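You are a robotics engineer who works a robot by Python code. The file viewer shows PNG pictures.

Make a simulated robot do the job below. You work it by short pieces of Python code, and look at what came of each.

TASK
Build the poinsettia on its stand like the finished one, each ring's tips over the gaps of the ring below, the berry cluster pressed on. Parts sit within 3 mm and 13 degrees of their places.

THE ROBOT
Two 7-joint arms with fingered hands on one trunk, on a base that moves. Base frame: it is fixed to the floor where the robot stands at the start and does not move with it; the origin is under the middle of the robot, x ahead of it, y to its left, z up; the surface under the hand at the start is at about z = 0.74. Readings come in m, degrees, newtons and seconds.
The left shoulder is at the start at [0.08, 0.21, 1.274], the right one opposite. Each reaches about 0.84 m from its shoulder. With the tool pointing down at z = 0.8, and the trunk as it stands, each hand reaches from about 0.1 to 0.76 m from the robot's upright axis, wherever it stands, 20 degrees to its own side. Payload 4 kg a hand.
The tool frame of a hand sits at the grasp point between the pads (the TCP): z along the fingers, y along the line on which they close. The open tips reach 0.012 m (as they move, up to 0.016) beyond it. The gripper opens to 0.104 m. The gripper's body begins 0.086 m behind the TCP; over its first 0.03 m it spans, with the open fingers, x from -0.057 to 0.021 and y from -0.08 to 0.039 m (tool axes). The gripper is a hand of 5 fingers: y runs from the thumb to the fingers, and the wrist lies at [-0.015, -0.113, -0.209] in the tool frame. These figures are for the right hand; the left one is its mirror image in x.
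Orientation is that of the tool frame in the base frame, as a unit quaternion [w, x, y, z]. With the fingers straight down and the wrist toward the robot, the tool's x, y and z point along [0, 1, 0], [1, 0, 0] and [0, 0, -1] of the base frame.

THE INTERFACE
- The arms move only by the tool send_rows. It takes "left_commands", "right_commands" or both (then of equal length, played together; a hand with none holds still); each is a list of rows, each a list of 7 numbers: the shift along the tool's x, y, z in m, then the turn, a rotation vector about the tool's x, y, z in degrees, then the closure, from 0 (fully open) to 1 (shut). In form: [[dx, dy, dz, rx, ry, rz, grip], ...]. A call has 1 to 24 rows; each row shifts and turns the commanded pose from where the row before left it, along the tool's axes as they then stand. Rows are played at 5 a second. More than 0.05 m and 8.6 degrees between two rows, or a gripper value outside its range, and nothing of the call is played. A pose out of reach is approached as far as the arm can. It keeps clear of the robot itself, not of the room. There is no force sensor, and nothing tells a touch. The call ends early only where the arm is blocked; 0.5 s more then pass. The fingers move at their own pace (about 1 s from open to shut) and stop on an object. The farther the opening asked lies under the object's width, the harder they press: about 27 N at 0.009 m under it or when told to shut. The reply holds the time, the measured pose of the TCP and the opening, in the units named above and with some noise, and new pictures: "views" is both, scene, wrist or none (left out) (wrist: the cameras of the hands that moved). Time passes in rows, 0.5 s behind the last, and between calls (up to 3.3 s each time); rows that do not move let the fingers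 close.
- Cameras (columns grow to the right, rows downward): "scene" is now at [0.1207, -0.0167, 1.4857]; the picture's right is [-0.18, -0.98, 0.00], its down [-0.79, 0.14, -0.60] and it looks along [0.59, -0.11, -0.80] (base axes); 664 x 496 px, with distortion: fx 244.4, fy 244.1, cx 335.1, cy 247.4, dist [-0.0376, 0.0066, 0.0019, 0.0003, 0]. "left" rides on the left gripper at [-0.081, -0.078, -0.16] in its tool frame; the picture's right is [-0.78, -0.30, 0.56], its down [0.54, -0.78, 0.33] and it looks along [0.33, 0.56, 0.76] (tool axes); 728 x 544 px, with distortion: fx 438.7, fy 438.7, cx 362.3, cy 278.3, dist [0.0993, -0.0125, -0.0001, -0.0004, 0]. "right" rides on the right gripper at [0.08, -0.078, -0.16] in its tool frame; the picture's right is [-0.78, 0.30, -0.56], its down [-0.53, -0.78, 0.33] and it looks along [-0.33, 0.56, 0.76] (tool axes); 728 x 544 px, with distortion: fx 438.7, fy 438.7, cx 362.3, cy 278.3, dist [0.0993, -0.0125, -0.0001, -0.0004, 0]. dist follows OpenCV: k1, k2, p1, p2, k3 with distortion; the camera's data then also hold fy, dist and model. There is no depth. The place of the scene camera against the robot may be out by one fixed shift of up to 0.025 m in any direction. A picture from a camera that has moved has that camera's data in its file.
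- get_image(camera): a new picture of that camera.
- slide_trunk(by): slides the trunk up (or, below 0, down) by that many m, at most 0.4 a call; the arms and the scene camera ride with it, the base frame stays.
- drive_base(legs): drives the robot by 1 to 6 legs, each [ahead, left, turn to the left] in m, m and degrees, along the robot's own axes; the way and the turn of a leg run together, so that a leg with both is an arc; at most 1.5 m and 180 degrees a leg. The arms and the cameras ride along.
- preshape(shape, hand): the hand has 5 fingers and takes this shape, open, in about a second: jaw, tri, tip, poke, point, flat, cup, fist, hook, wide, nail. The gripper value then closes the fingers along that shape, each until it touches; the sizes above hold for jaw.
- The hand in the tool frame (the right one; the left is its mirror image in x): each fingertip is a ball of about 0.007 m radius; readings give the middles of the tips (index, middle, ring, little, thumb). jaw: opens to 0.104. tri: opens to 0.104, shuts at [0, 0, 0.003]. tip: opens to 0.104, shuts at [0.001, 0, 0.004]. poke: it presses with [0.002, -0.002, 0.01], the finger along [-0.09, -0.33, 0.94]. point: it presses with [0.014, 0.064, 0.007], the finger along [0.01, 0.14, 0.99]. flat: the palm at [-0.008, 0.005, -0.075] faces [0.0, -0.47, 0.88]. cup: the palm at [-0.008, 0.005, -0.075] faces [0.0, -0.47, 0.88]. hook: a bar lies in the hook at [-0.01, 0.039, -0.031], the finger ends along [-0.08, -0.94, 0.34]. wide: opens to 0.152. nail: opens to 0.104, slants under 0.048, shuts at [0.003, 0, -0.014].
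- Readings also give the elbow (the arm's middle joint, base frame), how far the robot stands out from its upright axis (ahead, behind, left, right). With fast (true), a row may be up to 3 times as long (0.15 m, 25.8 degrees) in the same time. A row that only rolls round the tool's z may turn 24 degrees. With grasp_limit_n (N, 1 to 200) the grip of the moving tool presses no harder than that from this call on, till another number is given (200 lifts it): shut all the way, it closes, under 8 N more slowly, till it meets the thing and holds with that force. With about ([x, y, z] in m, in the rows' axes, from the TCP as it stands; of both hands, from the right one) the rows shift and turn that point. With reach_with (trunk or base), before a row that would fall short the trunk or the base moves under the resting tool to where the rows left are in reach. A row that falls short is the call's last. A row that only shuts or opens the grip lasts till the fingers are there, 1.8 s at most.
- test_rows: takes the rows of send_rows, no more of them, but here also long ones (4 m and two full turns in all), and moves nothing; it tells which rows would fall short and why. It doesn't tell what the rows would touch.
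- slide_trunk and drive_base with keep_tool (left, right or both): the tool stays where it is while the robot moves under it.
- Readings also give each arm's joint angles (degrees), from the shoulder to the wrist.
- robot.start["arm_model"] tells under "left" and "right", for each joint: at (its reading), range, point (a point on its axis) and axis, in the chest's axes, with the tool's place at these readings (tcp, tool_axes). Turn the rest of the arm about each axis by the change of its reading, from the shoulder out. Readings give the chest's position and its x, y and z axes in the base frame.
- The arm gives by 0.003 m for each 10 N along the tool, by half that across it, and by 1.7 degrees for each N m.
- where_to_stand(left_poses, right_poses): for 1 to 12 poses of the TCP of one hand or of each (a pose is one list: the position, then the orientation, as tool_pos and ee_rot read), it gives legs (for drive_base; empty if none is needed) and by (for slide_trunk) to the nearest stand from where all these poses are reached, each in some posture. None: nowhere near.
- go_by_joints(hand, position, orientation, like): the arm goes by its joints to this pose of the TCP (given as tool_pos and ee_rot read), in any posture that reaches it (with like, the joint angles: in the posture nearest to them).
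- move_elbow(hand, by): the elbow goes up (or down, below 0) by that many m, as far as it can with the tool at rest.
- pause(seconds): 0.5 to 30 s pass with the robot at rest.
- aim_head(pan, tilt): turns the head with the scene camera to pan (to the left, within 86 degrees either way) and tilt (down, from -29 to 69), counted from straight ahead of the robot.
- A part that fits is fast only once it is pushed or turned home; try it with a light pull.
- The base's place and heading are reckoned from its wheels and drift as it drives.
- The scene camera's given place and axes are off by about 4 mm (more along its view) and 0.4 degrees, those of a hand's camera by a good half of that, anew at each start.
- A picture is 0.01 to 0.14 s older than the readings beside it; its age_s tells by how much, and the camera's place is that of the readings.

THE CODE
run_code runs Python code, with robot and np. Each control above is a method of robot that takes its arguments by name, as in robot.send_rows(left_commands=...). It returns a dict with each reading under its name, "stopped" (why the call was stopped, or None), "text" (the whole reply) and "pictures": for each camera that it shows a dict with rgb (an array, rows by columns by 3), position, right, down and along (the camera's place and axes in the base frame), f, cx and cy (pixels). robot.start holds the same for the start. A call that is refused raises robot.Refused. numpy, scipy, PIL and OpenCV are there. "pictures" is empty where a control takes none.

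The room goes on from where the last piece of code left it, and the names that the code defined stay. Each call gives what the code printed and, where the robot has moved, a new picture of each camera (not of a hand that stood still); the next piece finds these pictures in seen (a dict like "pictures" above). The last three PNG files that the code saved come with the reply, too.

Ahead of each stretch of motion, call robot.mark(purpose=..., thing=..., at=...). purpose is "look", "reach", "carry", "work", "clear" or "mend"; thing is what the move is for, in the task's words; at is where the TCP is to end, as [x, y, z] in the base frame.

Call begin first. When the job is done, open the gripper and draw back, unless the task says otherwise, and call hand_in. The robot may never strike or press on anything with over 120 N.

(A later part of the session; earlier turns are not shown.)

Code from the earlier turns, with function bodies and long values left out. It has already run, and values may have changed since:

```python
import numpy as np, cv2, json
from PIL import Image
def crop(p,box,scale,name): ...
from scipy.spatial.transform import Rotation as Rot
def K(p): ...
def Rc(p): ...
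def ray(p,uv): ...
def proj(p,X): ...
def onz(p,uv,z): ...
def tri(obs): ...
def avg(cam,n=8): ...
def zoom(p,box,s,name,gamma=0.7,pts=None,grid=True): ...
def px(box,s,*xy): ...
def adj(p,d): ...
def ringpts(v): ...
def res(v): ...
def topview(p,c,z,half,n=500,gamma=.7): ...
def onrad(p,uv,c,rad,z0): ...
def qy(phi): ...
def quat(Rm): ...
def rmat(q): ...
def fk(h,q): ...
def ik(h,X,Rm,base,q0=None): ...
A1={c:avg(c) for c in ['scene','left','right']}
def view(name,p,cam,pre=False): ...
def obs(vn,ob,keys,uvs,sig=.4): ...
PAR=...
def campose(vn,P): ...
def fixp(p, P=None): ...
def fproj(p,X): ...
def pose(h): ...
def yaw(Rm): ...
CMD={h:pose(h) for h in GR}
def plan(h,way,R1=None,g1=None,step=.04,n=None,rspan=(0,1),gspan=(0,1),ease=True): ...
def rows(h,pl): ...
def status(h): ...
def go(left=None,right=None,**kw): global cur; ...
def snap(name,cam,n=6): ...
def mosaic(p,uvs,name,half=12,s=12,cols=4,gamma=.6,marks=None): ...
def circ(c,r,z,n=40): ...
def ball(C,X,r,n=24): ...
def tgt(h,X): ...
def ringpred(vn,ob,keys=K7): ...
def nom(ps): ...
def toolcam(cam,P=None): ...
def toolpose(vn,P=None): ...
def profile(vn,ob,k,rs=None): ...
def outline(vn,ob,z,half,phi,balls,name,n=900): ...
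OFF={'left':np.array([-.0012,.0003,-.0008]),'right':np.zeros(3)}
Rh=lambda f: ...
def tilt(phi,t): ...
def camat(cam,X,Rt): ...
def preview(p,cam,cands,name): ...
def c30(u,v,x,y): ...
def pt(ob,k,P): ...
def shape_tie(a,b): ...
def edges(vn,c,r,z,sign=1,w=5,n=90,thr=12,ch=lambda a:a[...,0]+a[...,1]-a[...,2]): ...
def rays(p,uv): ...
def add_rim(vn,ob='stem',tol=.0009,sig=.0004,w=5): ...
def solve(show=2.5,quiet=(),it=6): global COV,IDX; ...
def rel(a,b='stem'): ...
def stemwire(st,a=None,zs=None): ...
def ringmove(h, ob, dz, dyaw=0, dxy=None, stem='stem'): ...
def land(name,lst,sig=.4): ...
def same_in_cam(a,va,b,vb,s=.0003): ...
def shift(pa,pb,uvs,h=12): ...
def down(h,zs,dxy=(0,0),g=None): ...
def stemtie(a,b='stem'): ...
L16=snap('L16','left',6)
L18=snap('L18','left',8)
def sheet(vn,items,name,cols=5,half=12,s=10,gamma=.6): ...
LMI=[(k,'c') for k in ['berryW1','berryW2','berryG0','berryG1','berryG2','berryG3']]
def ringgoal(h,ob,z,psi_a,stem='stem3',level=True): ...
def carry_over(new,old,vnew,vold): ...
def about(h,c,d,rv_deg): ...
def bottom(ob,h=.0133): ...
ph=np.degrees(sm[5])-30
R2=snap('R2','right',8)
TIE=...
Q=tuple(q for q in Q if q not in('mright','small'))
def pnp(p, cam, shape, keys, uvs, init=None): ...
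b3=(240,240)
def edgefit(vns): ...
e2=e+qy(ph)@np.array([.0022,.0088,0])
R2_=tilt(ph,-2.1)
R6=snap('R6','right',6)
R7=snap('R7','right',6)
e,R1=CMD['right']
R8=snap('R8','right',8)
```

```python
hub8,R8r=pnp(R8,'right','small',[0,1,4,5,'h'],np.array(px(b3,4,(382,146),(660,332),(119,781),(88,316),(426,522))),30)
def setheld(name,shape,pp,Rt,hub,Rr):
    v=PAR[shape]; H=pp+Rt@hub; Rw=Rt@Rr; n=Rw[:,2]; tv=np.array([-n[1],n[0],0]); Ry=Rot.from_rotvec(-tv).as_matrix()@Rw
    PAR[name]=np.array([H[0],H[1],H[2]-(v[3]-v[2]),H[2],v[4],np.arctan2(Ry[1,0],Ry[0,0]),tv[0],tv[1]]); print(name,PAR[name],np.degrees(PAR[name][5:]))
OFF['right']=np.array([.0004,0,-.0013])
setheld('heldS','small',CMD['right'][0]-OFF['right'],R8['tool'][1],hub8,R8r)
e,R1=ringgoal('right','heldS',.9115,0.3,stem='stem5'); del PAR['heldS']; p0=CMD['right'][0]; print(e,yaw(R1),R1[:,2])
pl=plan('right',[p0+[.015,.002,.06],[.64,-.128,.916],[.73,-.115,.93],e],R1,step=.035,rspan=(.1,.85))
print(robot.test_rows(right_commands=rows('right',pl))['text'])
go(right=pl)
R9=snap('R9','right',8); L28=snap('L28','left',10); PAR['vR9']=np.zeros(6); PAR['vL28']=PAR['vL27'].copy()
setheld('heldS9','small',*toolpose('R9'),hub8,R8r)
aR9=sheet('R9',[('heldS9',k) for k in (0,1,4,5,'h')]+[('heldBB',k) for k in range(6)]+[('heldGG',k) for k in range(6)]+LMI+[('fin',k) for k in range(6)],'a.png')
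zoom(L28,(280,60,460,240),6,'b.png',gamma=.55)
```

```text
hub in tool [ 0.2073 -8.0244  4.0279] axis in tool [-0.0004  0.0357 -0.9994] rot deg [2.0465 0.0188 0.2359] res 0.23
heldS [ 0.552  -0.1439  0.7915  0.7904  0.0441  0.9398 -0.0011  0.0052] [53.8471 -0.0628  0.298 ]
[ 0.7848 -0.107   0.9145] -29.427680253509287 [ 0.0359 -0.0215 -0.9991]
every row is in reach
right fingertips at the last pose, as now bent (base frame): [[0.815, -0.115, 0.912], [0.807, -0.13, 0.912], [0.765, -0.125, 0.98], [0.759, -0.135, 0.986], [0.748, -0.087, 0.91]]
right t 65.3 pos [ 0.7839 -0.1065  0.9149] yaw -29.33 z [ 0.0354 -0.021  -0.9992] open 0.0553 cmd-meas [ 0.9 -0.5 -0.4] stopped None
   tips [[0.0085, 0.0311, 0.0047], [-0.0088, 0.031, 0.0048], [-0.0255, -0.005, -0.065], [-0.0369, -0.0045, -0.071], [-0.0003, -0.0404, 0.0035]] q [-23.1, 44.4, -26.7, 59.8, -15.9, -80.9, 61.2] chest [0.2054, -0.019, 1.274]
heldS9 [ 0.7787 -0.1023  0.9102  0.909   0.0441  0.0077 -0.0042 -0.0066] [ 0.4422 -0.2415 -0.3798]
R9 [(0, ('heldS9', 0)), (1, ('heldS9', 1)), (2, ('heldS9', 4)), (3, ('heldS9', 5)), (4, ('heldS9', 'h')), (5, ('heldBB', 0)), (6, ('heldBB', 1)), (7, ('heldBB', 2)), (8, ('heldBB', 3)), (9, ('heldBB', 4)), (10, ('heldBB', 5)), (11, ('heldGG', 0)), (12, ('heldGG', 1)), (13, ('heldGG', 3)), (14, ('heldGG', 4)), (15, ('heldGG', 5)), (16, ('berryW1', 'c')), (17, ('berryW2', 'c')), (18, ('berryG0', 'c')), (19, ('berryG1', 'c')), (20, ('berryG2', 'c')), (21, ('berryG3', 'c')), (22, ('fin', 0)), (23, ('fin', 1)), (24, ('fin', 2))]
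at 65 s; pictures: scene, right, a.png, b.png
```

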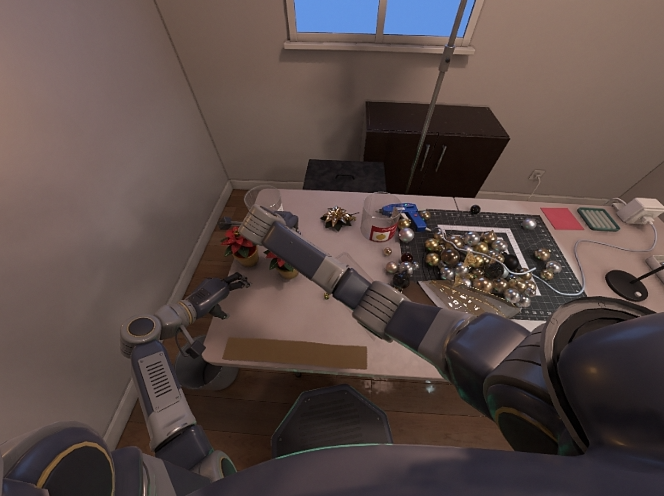

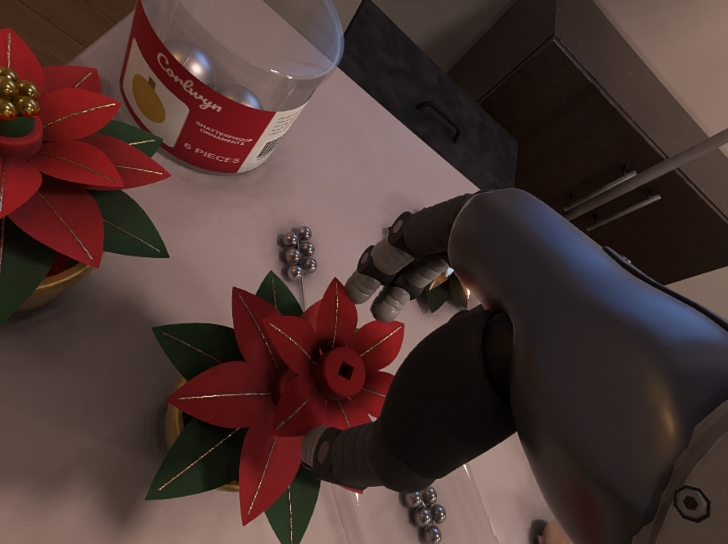

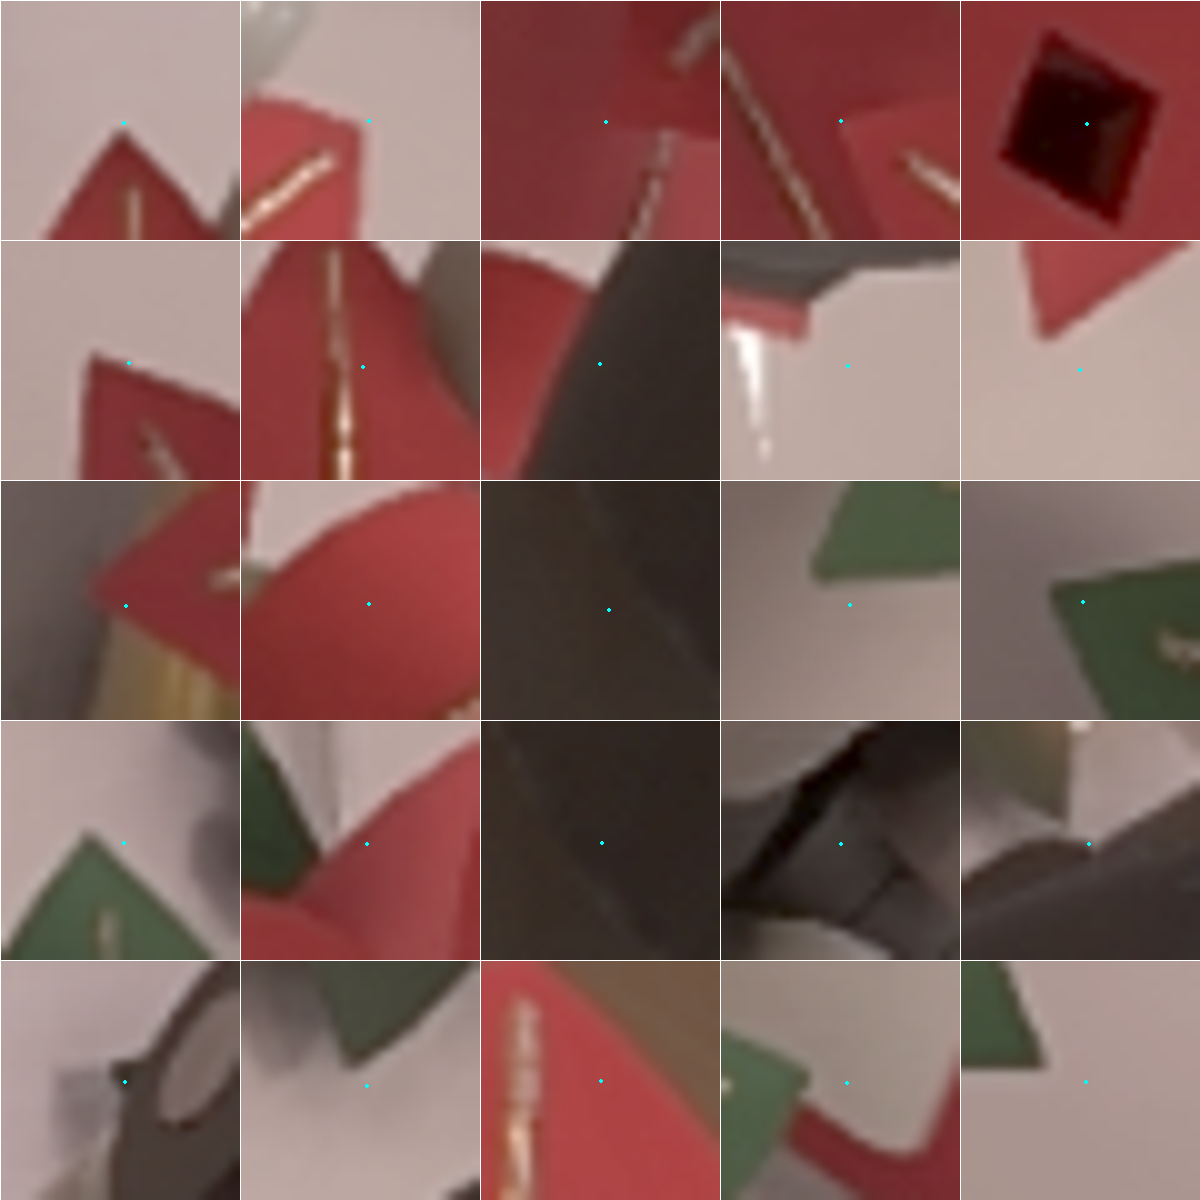

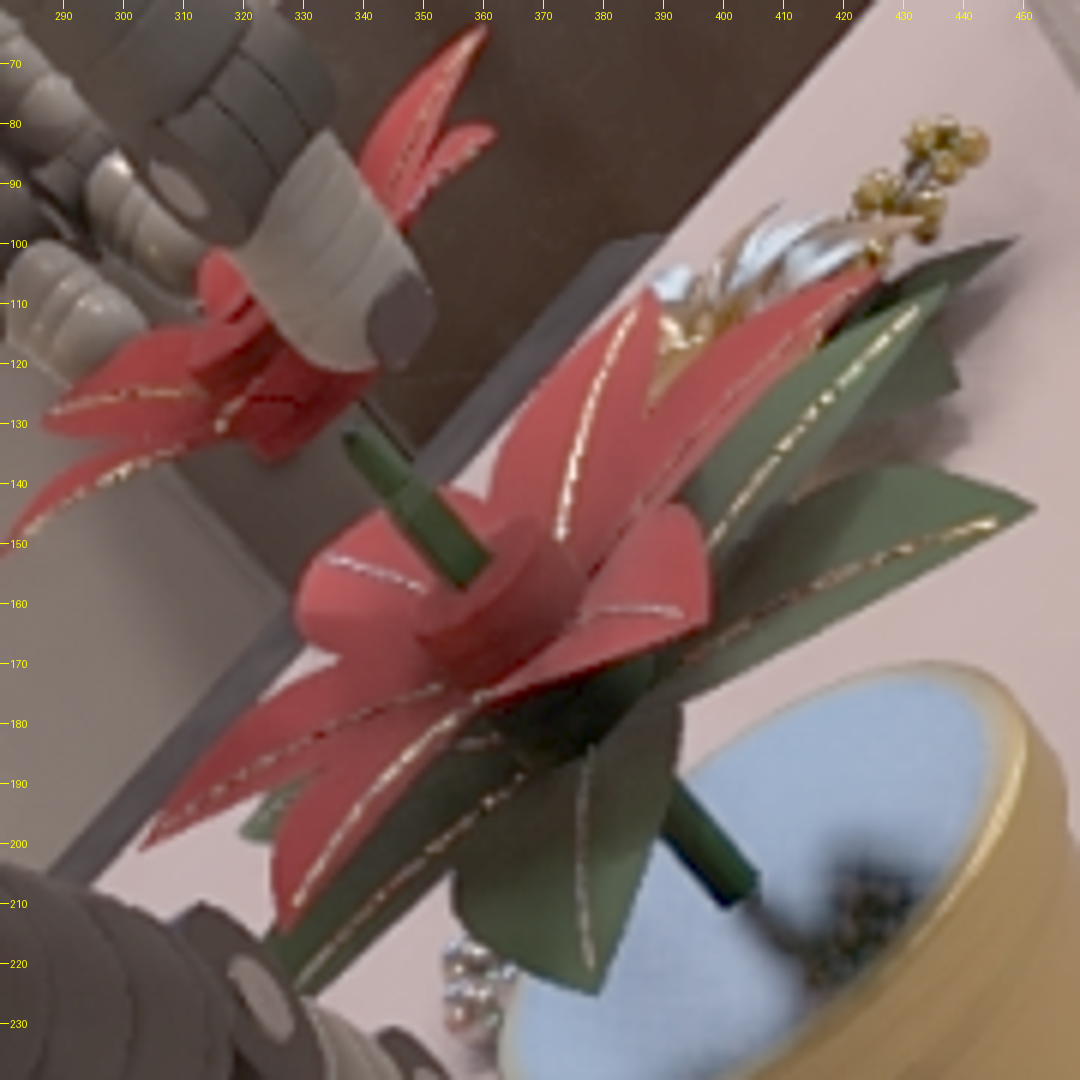

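```python
aR9((120,125),(363,128),(605,125),(837,125),(1080,128),(91,351),(807,342),(1041,345),(86,596),(809,583),(1047,587),(88,827),(351,1071),(812,1073),(1048,1069))
PAR['heldS9'][:2]+=[-.001,-.001]
a28=sheet('L28',[('heldS9',k) for k in (0,2,3,5)]+[('stem5','top')]+[('heldBB',k) for k in (0,4,5)]+[('heldGG',k) for k in (1,2,3)]+[('berryW2','c'),('berryG1','c'),('berryG3','c'),('berry','c')],'a.png')
```

```text
L28 [(0, ('heldS9', 0)), (1, ('heldS9', 2)), (2, ('heldS9', 3)), (3, ('heldS9', 5)), (4, ('stem5', 'top')), (5, ('heldBB', 0)), (6, ('heldBB', 4)), (7, ('heldBB', 5)), (8, ('heldGG', 1)), (9, ('heldGG', 2)), (10, ('heldGG', 3)), (11, ('berryW2', 'c')), (12, ('berryG1', 'c')), (13, ('berryG3', 'c')), (14, ('berry', 'c'))]
at 65 s; pictures: a.png
```

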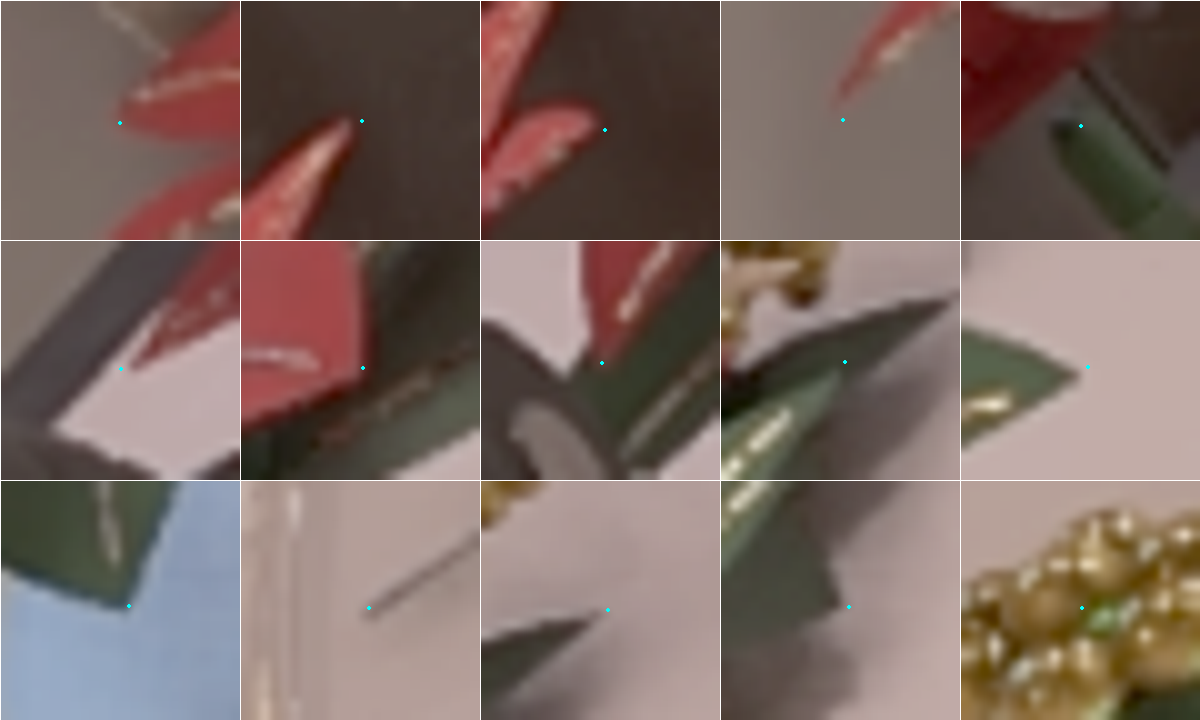

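```python
a28((115,118),(354,115),(600,121),(832,110),(1079,136),(125,375),(364,377),(597,371),(846,366),(1085,374),(129,612),(364,619),(606,613),(845,611),sig=.45)
TIE+=[shape_tie('heldS9','small')]
Q+=('small','mleft')
solve(quiet=Q); rel('heldS9','stem5'); print(bottom('heldS9',.014)-np.r_[PAR['stem5'][:2],0]); print(toolpose('R9')[0],CMD['right'][0],PAR['vR9'])
```

```text
chi2 668.8 1003
mright [-0.0006  0.0018 -0.0029 -0.0026 -0.0009  0.0027] sd [0.4 0.4 0.6 1.1 1.1 1.1] 
heldBB [ 0.7784 -0.1029  0.8649  0.867   0.0622  0.532   0.0022 -0.004 ] sd [0.3 0.3 0.5 0.5 0.1 1.5 3.7 2.4] 30.5
heldGG [ 0.7784 -0.1029  0.845   0.8531  0.0742 -1.0439  0.0015  0.0007] sd [0.3 0.3 0.5 0.5 0.1 1.3 1.7 1.9] -59.8
stem5 [ 0.7782 -0.1028  0.8075  0.8395  0.889  -0.5275  0.0029] sd [ 0.4  0.3  0.7  0.5  0.5 35.4  0.1] -30.2
heldS9 [ 0.778  -0.1034  0.9108  0.9096  0.0441  0.0066  0.0018 -0.0043] sd [0.4 0.3 0.5 0.5 0.1 2.3 4.  3.8] 0.4
  res ('L16', 'heldG', 0) [-0.8788  1.0948]
  res ('L3', 'green', 1) [-0.5328 -1.012 ]
heldS9 - stem mm [-0.15 -0.62] sd [0.19 0.22] hub top over pin ball 20.5 tilt [ 0.1  -0.24]
[-0.0001 -0.0006  0.8956]
[ 0.7849 -0.1069  0.914 ] [ 0.7848 -0.107   0.9145] [-0.0003 -0.0005  0.0005 -0.0003  0.0006 -0.0013]
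at 65 s; pictures: none, as the robot has not moved
```

```python
go(right=down('right',[1.5,4,7,10,13,15],(.0001,.0005)))
R10=snap('R10','right',8); L29=snap('L29','left',10); PAR['vR10']=PAR['vR9'].copy(); PAR['vL29']=PAR['vL28'].copy()
print(shift(R9,R10,[(335,284),(395,326),(345,369),(300,412)]))
carry_over('heldS10','heldS9','R10','R9')
aR10=sheet('R10',[('heldS10',k) for k in (0,1,4,5,'h')]+[('heldBB',k) for k in (0,3,4,5)]+[('heldGG',k) for k in (3,4,5)]+[('fin',k) for k in (1,2)]+[('berryG3','c')],'a.png')
a29=sheet('L29',[('heldS10',k) for k in (0,2,3,5)]+[('heldBB',k) for k in (0,4,5)]+[('heldGG',k) for k in (2,3)]+[('berryG1','c')],'b.png')
```

```text
right t 66.9 pos [ 0.7842 -0.1066  0.8998] yaw -29.33 z [ 0.0364 -0.0227 -0.9991] open 0.0553 cmd-meas [ 0.7  0.1 -0.3] stopped None
   tips [[0.0092, 0.0311, 0.0034], [-0.0074, 0.0319, 0.004], [-0.0255, -0.004, -0.0656], [-0.0369, -0.0045, -0.071], [-0.0013, -0.0402, 0.0028]] q [-23.3, 43.6, -26.9, 57.9, -16.4, -78.6, 62.4] chest [0.2053, -0.019, 1.274]
[(-0.875, 0.0, 0.99), (-0.375, -1.5, 0.97), (0.75, 0.0, 1.0), (0.25, 2.625, 0.87)]
R10 [(0, ('heldS10', 0)), (1, ('heldS10', 1)), (2, ('heldS10', 4)), (3, ('heldS10', 5)), (4, ('heldS10', 'h')), (5, ('heldBB', 0)), (6, ('heldBB', 3)), (7, ('heldBB', 4)), (8, ('heldBB', 5)), (9, ('heldGG', 3)), (10, ('heldGG', 4)), (11, ('heldGG', 5)), (12, ('fin', 1)), (13, ('fin', 2)), (14, ('berryG3', 'c'))]
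L29 [(0, ('heldS10', 0)), (1, ('heldS10', 2)), (2, ('heldS10', 3)), (3, ('heldS10', 5)), (4, ('heldBB', 0)), (5, ('heldBB', 4)), (6, ('heldBB', 5)), (7, ('heldGG', 2)), (8, ('heldGG', 3)), (9, ('berryG1', 'c'))]
at 67 s; pictures: scene, right, a.png, b.png
```

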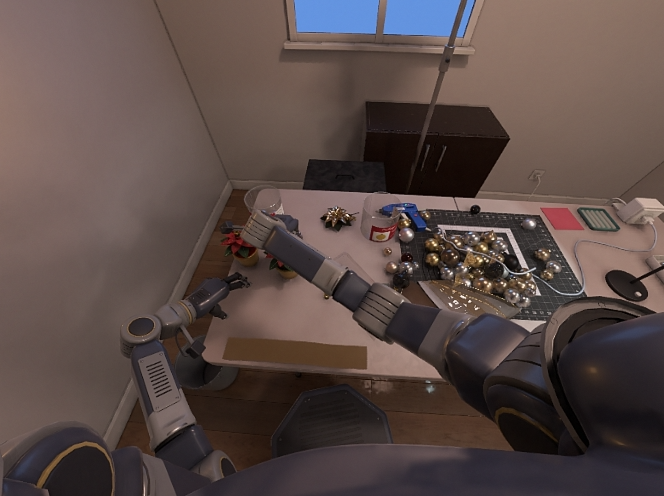

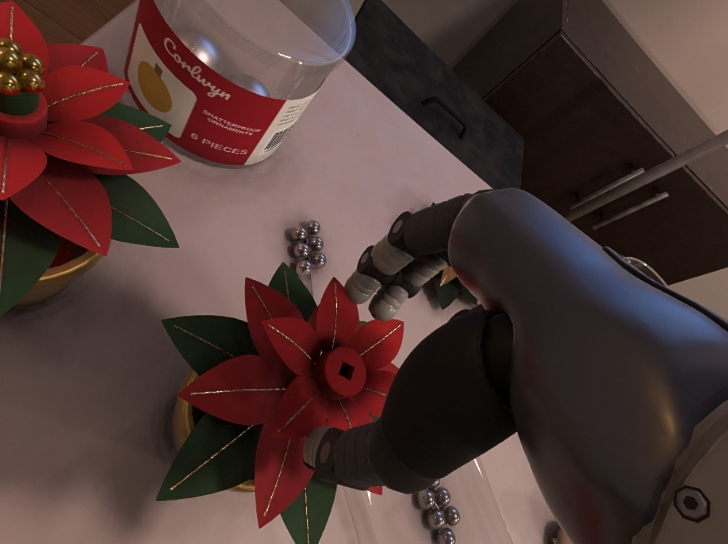

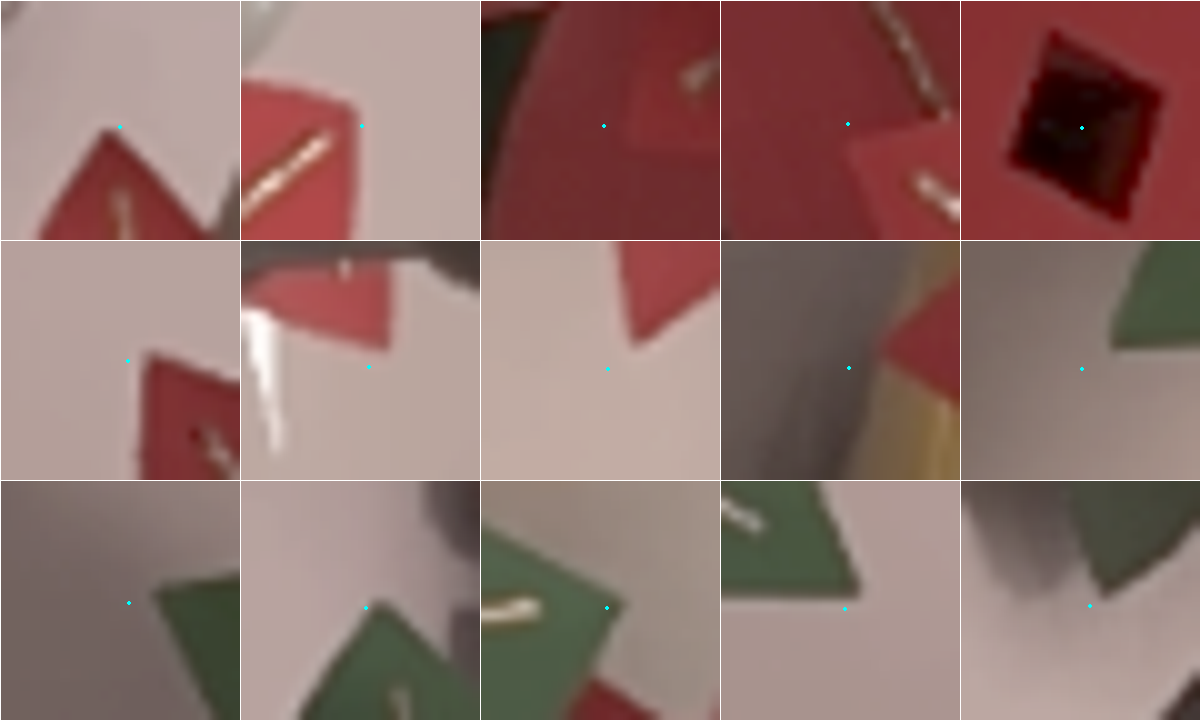

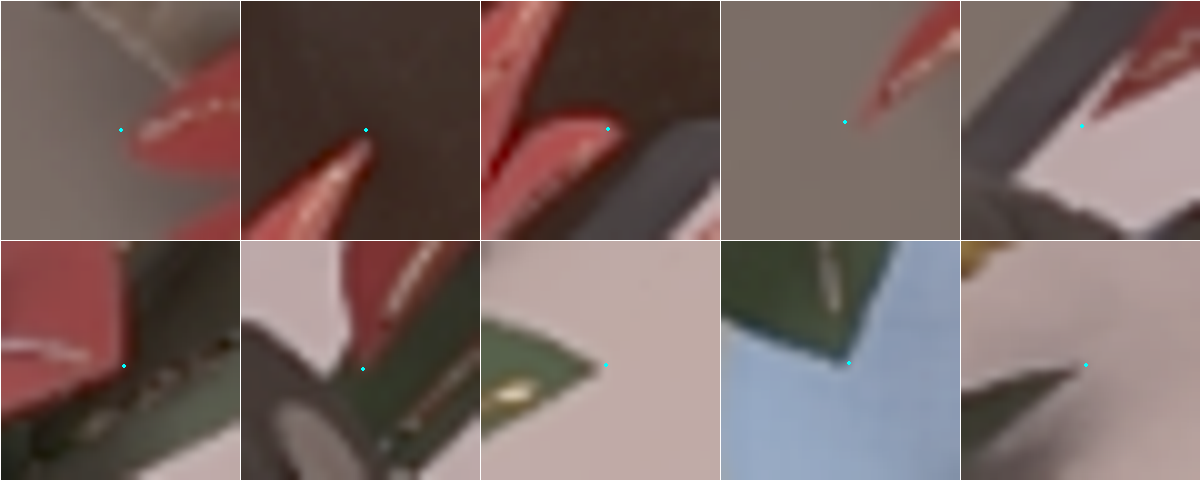

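```python
aR10((108,125),(359,107),(629,149),(845,146),(1086,127),(147,350),(390,352),(635,351),(877,349),(1108,351),(150,591),(380,597),(627,602),(864,599),(1104,601))
a29((123,149),(375,136),(628,132),(852,138),(1085,126),(124,366),(358,371),(603,369),(846,370),(1086,368),sig=.45)
TIE+=[shape_tie('heldS10','small')]
Q+=('heldS9','mright')
solve(quiet=Q); rel('heldS10','stem5'); print(bottom('heldS10',.014)-np.r_[PAR['stem5'][:2],0]); print(toolpose('R10')[0],CMD['right'][0],PAR['vR10'])
zoom(L29,(300,95,400,195),9,'a.png',gamma=.5)
```

```text
chi2 686.8 1047
heldBB [ 0.7786 -0.1029  0.8648  0.8669  0.0622  0.5321  0.0034 -0.0031] sd [0.3 0.3 0.4 0.5 0.1 1.3 3.1 2. ] 30.5
heldGG [ 0.7786 -0.1029  0.8449  0.853   0.0743 -1.0438  0.0015  0.0013] sd [0.3 0.3 0.4 0.5 0.1 1.2 1.6 1.7] -59.8
stem5 [ 0.7784 -0.1028  0.8073  0.8393  0.8889 -0.5279  0.0029] sd [ 0.3  0.3  0.7  0.5  0.4 35.4  0.1] -30.2
heldS10 [ 0.7789 -0.103   0.8958  0.8945  0.0442  0.0316 -0.0003 -0.0069] sd [0.3 0.3 0.5 0.5 0.1 2.3 4.1 4. ] 1.8
  res ('L16', 'heldG', 0) [-0.8825  1.0936]
  res ('L3', 'green', 1) [-0.5285 -1.0135]
heldS10 - stem mm [ 0.5  -0.18] sd [0.18 0.22] hub top over pin ball 5.6 tilt [-0.02 -0.39]
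[ 0.0006 -0.0002  0.8805]
[ 0.7858 -0.106   0.8993] [ 0.7849 -0.1065  0.8995] [-0.0006  0.0001 -0.0001  0.0006  0.0001 -0.0008]
at 67 s; pictures: a.png
```

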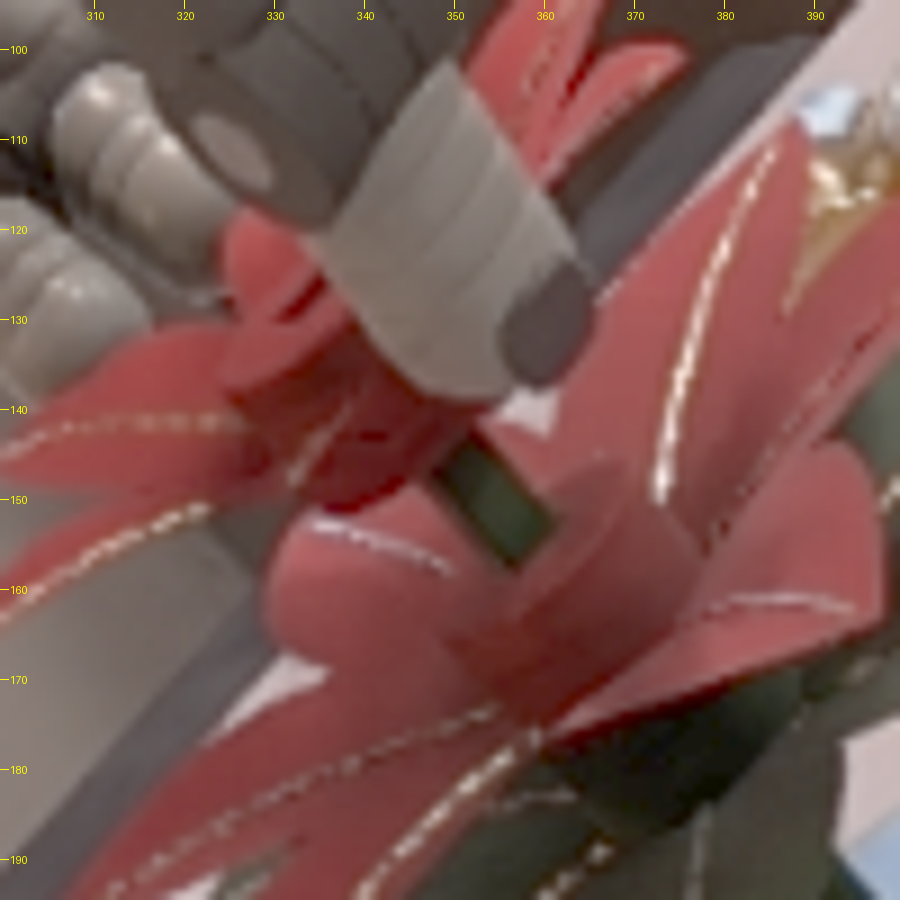

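```python
e,R1=about('right',pt('heldS10','h',PAR),[-.0005,.00015,0],[0,0,-1.3])
go(right=[(e+[0,0,-z/1000],R1,1) for z in (0,.7,2,3.5,5)])
R11=snap('R11','right',8)
print(shift(R10,R11,[(334,284),(395,325),(346,369),(300,412)]))
Image.fromarray(np.hstack([zoom(p,(320,342,375,397),10,None,gamma=.45) for p in (R10,R11)])).save('a.png')
```

```text
right t 68.1 pos [ 0.7825 -0.1063  0.8948] yaw -30.76 z [ 0.0344 -0.0241 -0.9991] open 0.0557 cmd-meas [ 1.9 -0.1 -0.3] stopped None
   tips [[0.0092, 0.0311, 0.0034], [-0.0083, 0.0309, 0.0025], [-0.0255, -0.004, -0.0656], [-0.0369, -0.0045, -0.071], [-0.0001, -0.0401, 0.003]] q [-23.9, 43.7, -26.8, 56.8, -17.0, -78.7, 64.1] chest [0.2054, -0.019, 1.274]
[(0.375, -0.625, 0.98), (0.0, 0.875, 0.98), (-1.25, -0.5, 0.94), (1.625, -5.25, 0.81)]
at 68 s; pictures: scene, right, a.png
```

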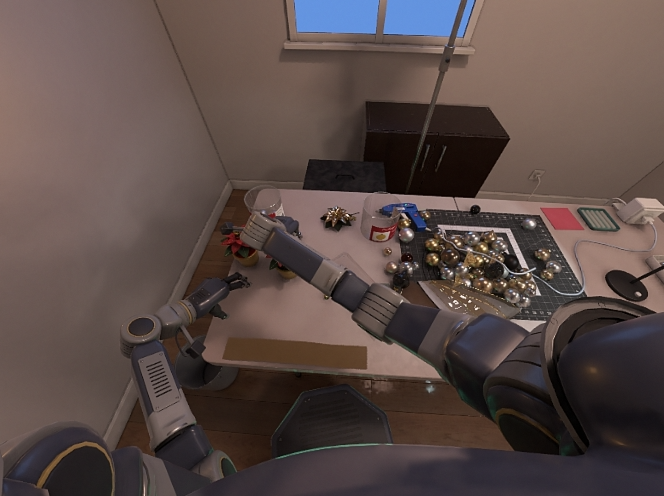

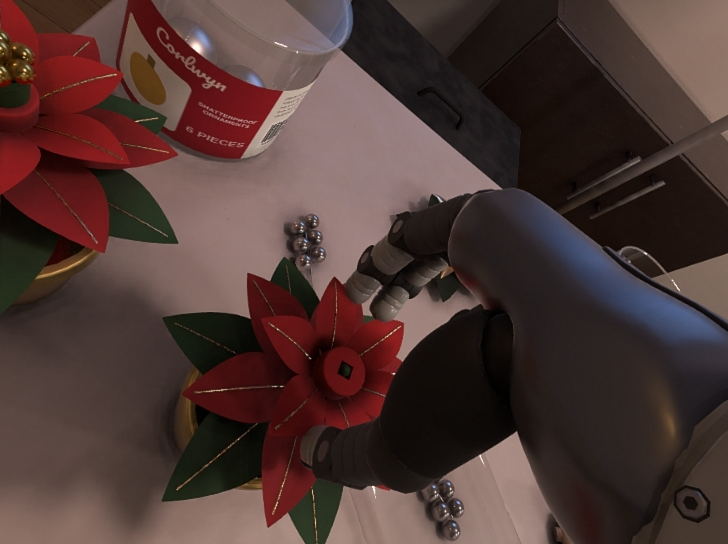

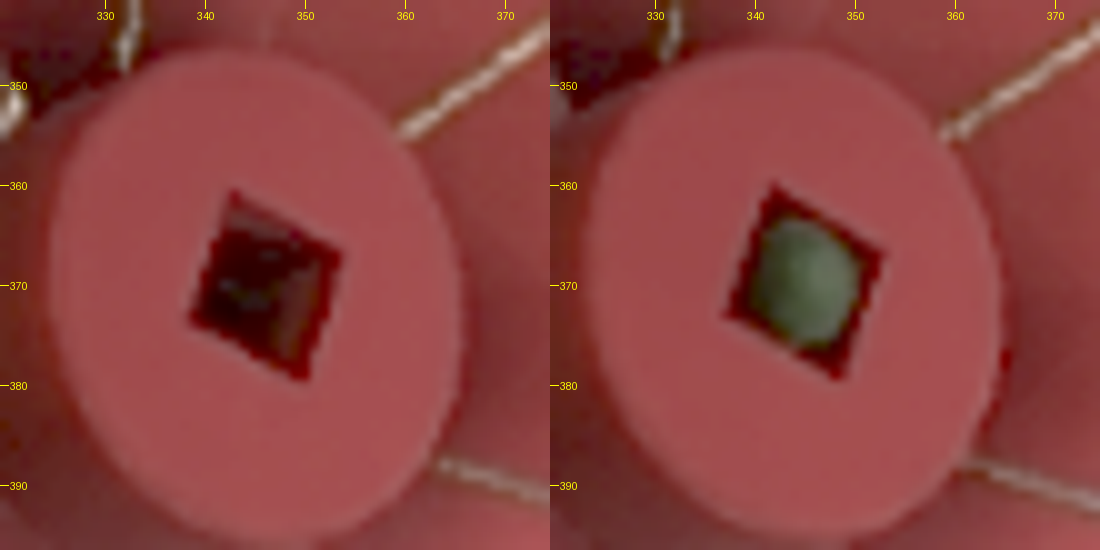

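```python
go(right=down('right',[2,5,7.5,9.2]))
R12=snap('R12','right',8); L30=snap('L30','left',10); PAR['vR12']=PAR['vR10'].copy(); PAR['vL30']=PAR['vL29'].copy()
print(shift(R11,R12,[(334,284),(395,325),(270,322)]))
carry_over('heldS12','heldS10','R12','R10')
aR12=sheet('R12',[('heldS12',k) for k in (0,1,4,5,'h')]+[('heldBB',k) for k in (0,3,4,5)]+[('heldGG',k) for k in (3,4,5)]+[('fin',k) for k in (1,2)]+[('stem5','top')],'a.png')
a30=sheet('L30',[('heldS12',k) for k in (0,2,3,5)]+[('heldBB',k) for k in (0,4,5)]+[('heldGG',k) for k in (2,3)]+[('berryG1','c')],'b.png')
zoom(L30,(300,95,420,215),8,'c.png',gamma=.5)
```

```text
right t 69.2 pos [ 0.7829 -0.106   0.8859] yaw -30.76 z [ 0.0344 -0.0241 -0.9991] open 0.0557 cmd-meas [ 1.5 -0.4 -0.6] stopped None
   tips [[0.0092, 0.0311, 0.0034], [-0.0083, 0.0309, 0.0025], [-0.0255, -0.004, -0.0656], [-0.0369, -0.0045, -0.071], [-0.0001, -0.0401, 0.003]] q [-24.0, 43.3, -26.8, 55.7, -17.3, -77.5, 64.8] chest [0.2053, -0.019, 1.274]
[(0.375, -0.75, 0.92), (0.0, 0.0, 1.0), (-0.125, -0.875, 0.87)]
R12 [(0, ('heldS12', 0)), (1, ('heldS12', 1)), (2, ('heldS12', 4)), (3, ('heldS12', 5)), (4, ('heldS12', 'h')), (5, ('heldBB', 0)), (6, ('heldBB', 3)), (7, ('heldBB', 4)), (8, ('heldBB', 5)), (9, ('heldGG', 3)), (10, ('heldGG', 4)), (11, ('heldGG', 5)), (12, ('fin', 1)), (13, ('fin', 2)), (14, ('stem5', 'top'))]
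L30 [(0, ('heldS12', 0)), (1, ('heldS12', 2)), (2, ('heldS12', 3)), (3, ('heldS12', 5)), (4, ('heldBB', 0)), (5, ('heldBB', 4)), (6, ('heldBB', 5)), (7, ('heldGG', 2)), (8, ('heldGG', 3)), (9, ('berryG1', 'c'))]
at 69 s; pictures: scene, right, a.png, b.png, c.png
```

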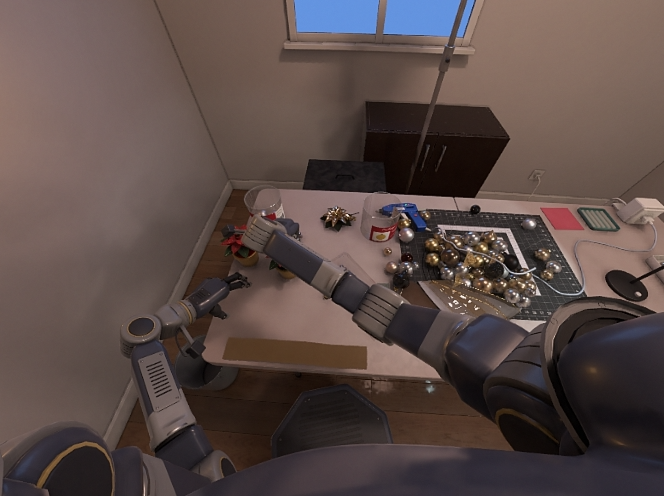

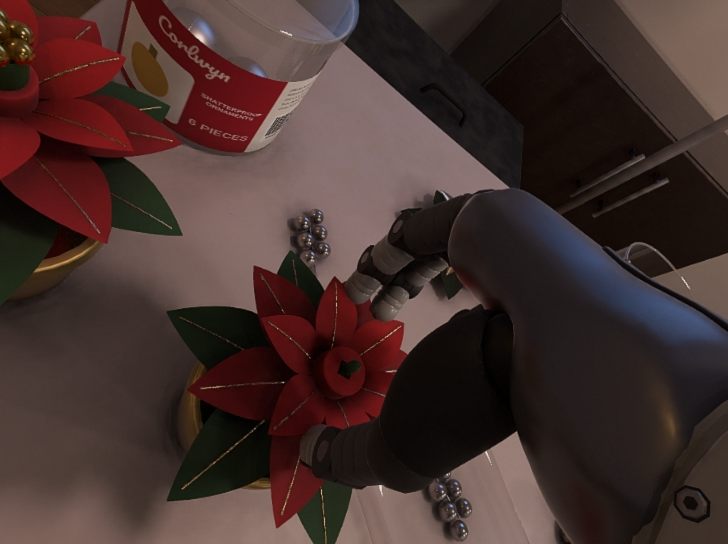

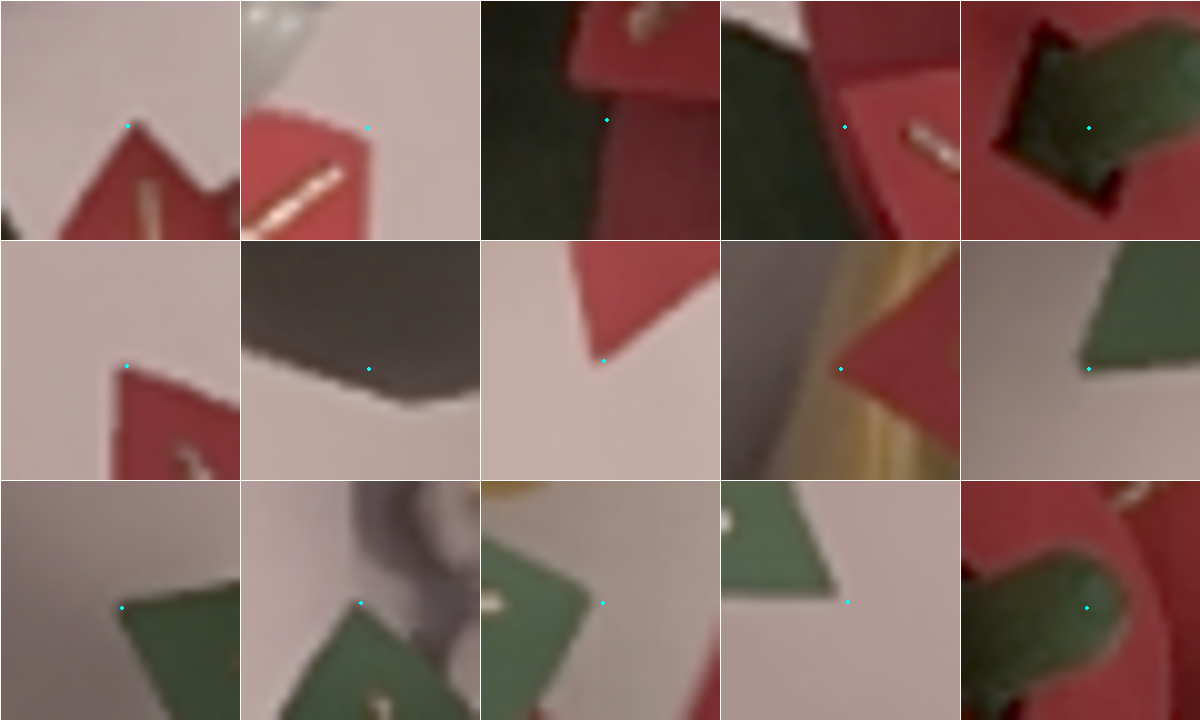

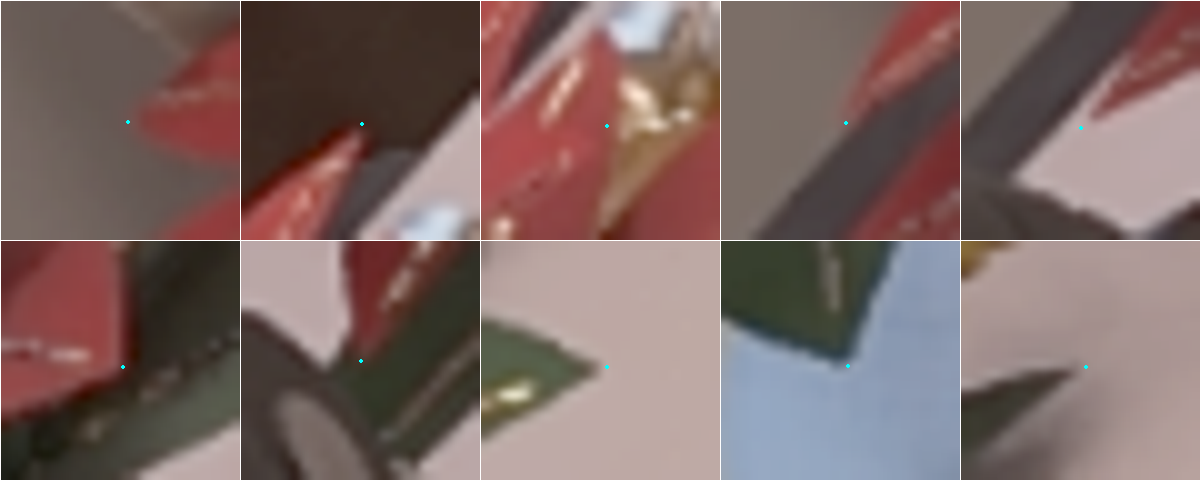

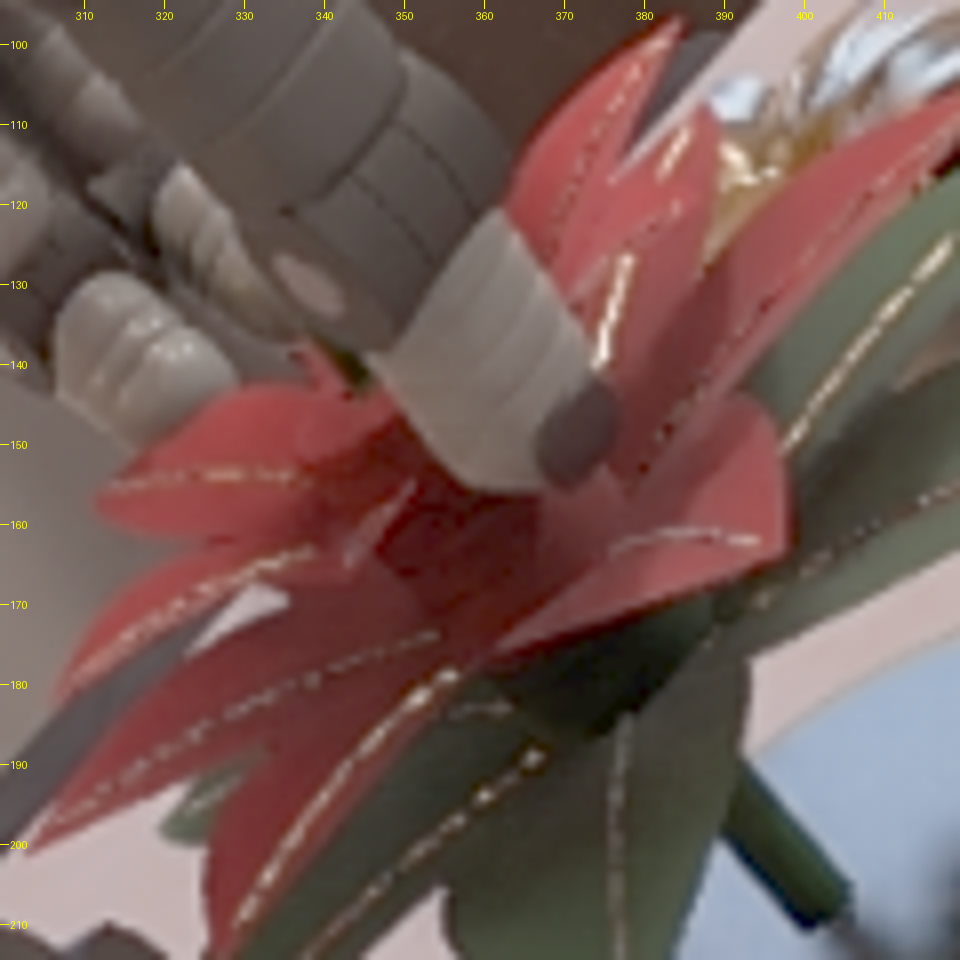

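```python
aR12((135,117),(372,140),(567,84),(838,91),(1076,118),(117,364),(596,369),(830,369),(1078,378),(115,605),(357,597),(594,598),(841,599),(1075,605))
a30((129,122),(365,128),(838,130),(1085,126),(124,366),(358,371),(603,369),(846,370),(1086,368),sig=.45)
TIE+=[shape_tie('heldS12','small')]
Q+=('heldS10',)
solve(quiet=[q for q in Q if q not in('fin','berry')]); rel('heldS12','stem5'); print('small over big',PAR['heldS12'][3]-PAR['heldBB'][3])
Image.fromarray(np.hstack([zoom(R9,(0,55,60,165),9,None,gamma=.5),zoom(R10,(0,30,60,140),9,None,gamma=.5)])).save('a.png')
Image.fromarray(np.hstack([zoom(L16,(382,70,447,135),9,None,gamma=.5),zoom(L18,(410,110,475,175),9,None,gamma=.5)])).save('b.png')
Image.fromarray(np.hstack([zoom(A1['right'],(0,185,50,240),10,None,gamma=.5),zoom(R2,(385,315,440,370),10,None,gamma=.5)])).save('c.png')
```

```text
chi2 706.2 1087
berry [ 0.6307 -0.1835  0.7539] sd [0.7 0.6 1.6] 
fin [0.8883 0.0192 0.8447 0.8975 0.0742 0.0376] sd [0.4 0.3 0.5 0.9 0.1 1.8] 2.2
heldBB [ 0.7787 -0.1029  0.8647  0.8668  0.0622  0.5321  0.0033 -0.0026] sd [0.3 0.2 0.4 0.4 0.1 1.2 2.9 1.8] 30.5
heldGG [ 0.7787 -0.1029  0.8448  0.8529  0.0743 -1.0437  0.0017  0.0007] sd [0.3 0.2 0.4 0.4 0.1 1.1 1.5 1.6] -59.8
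stem5 [ 0.7786 -0.1027  0.8071  0.8392  0.8888 -0.5279  0.0029] sd [ 0.3  0.3  0.6  0.5  0.4 35.4  0.1] -30.2
heldS12 [ 0.7784 -0.1022  0.8825  0.8812  0.0442 -0.0204 -0.0049 -0.0025] sd [0.3 0.3 0.5 0.5 0.1 2.4 4.2 5.4] -1.2
  res ('L16', 'heldG', 0) [-0.8923  1.0871]
  res ('L3', 'green', 1) [-0.526  -1.0151]
heldS12 - stem mm [-0.19  0.48] sd [0.15 0.22] hub top over pin ball -7.5 tilt [-0.28 -0.15]
small over big 0.014380350353166538
at 69 s; pictures: a.png, b.png, c.png
```

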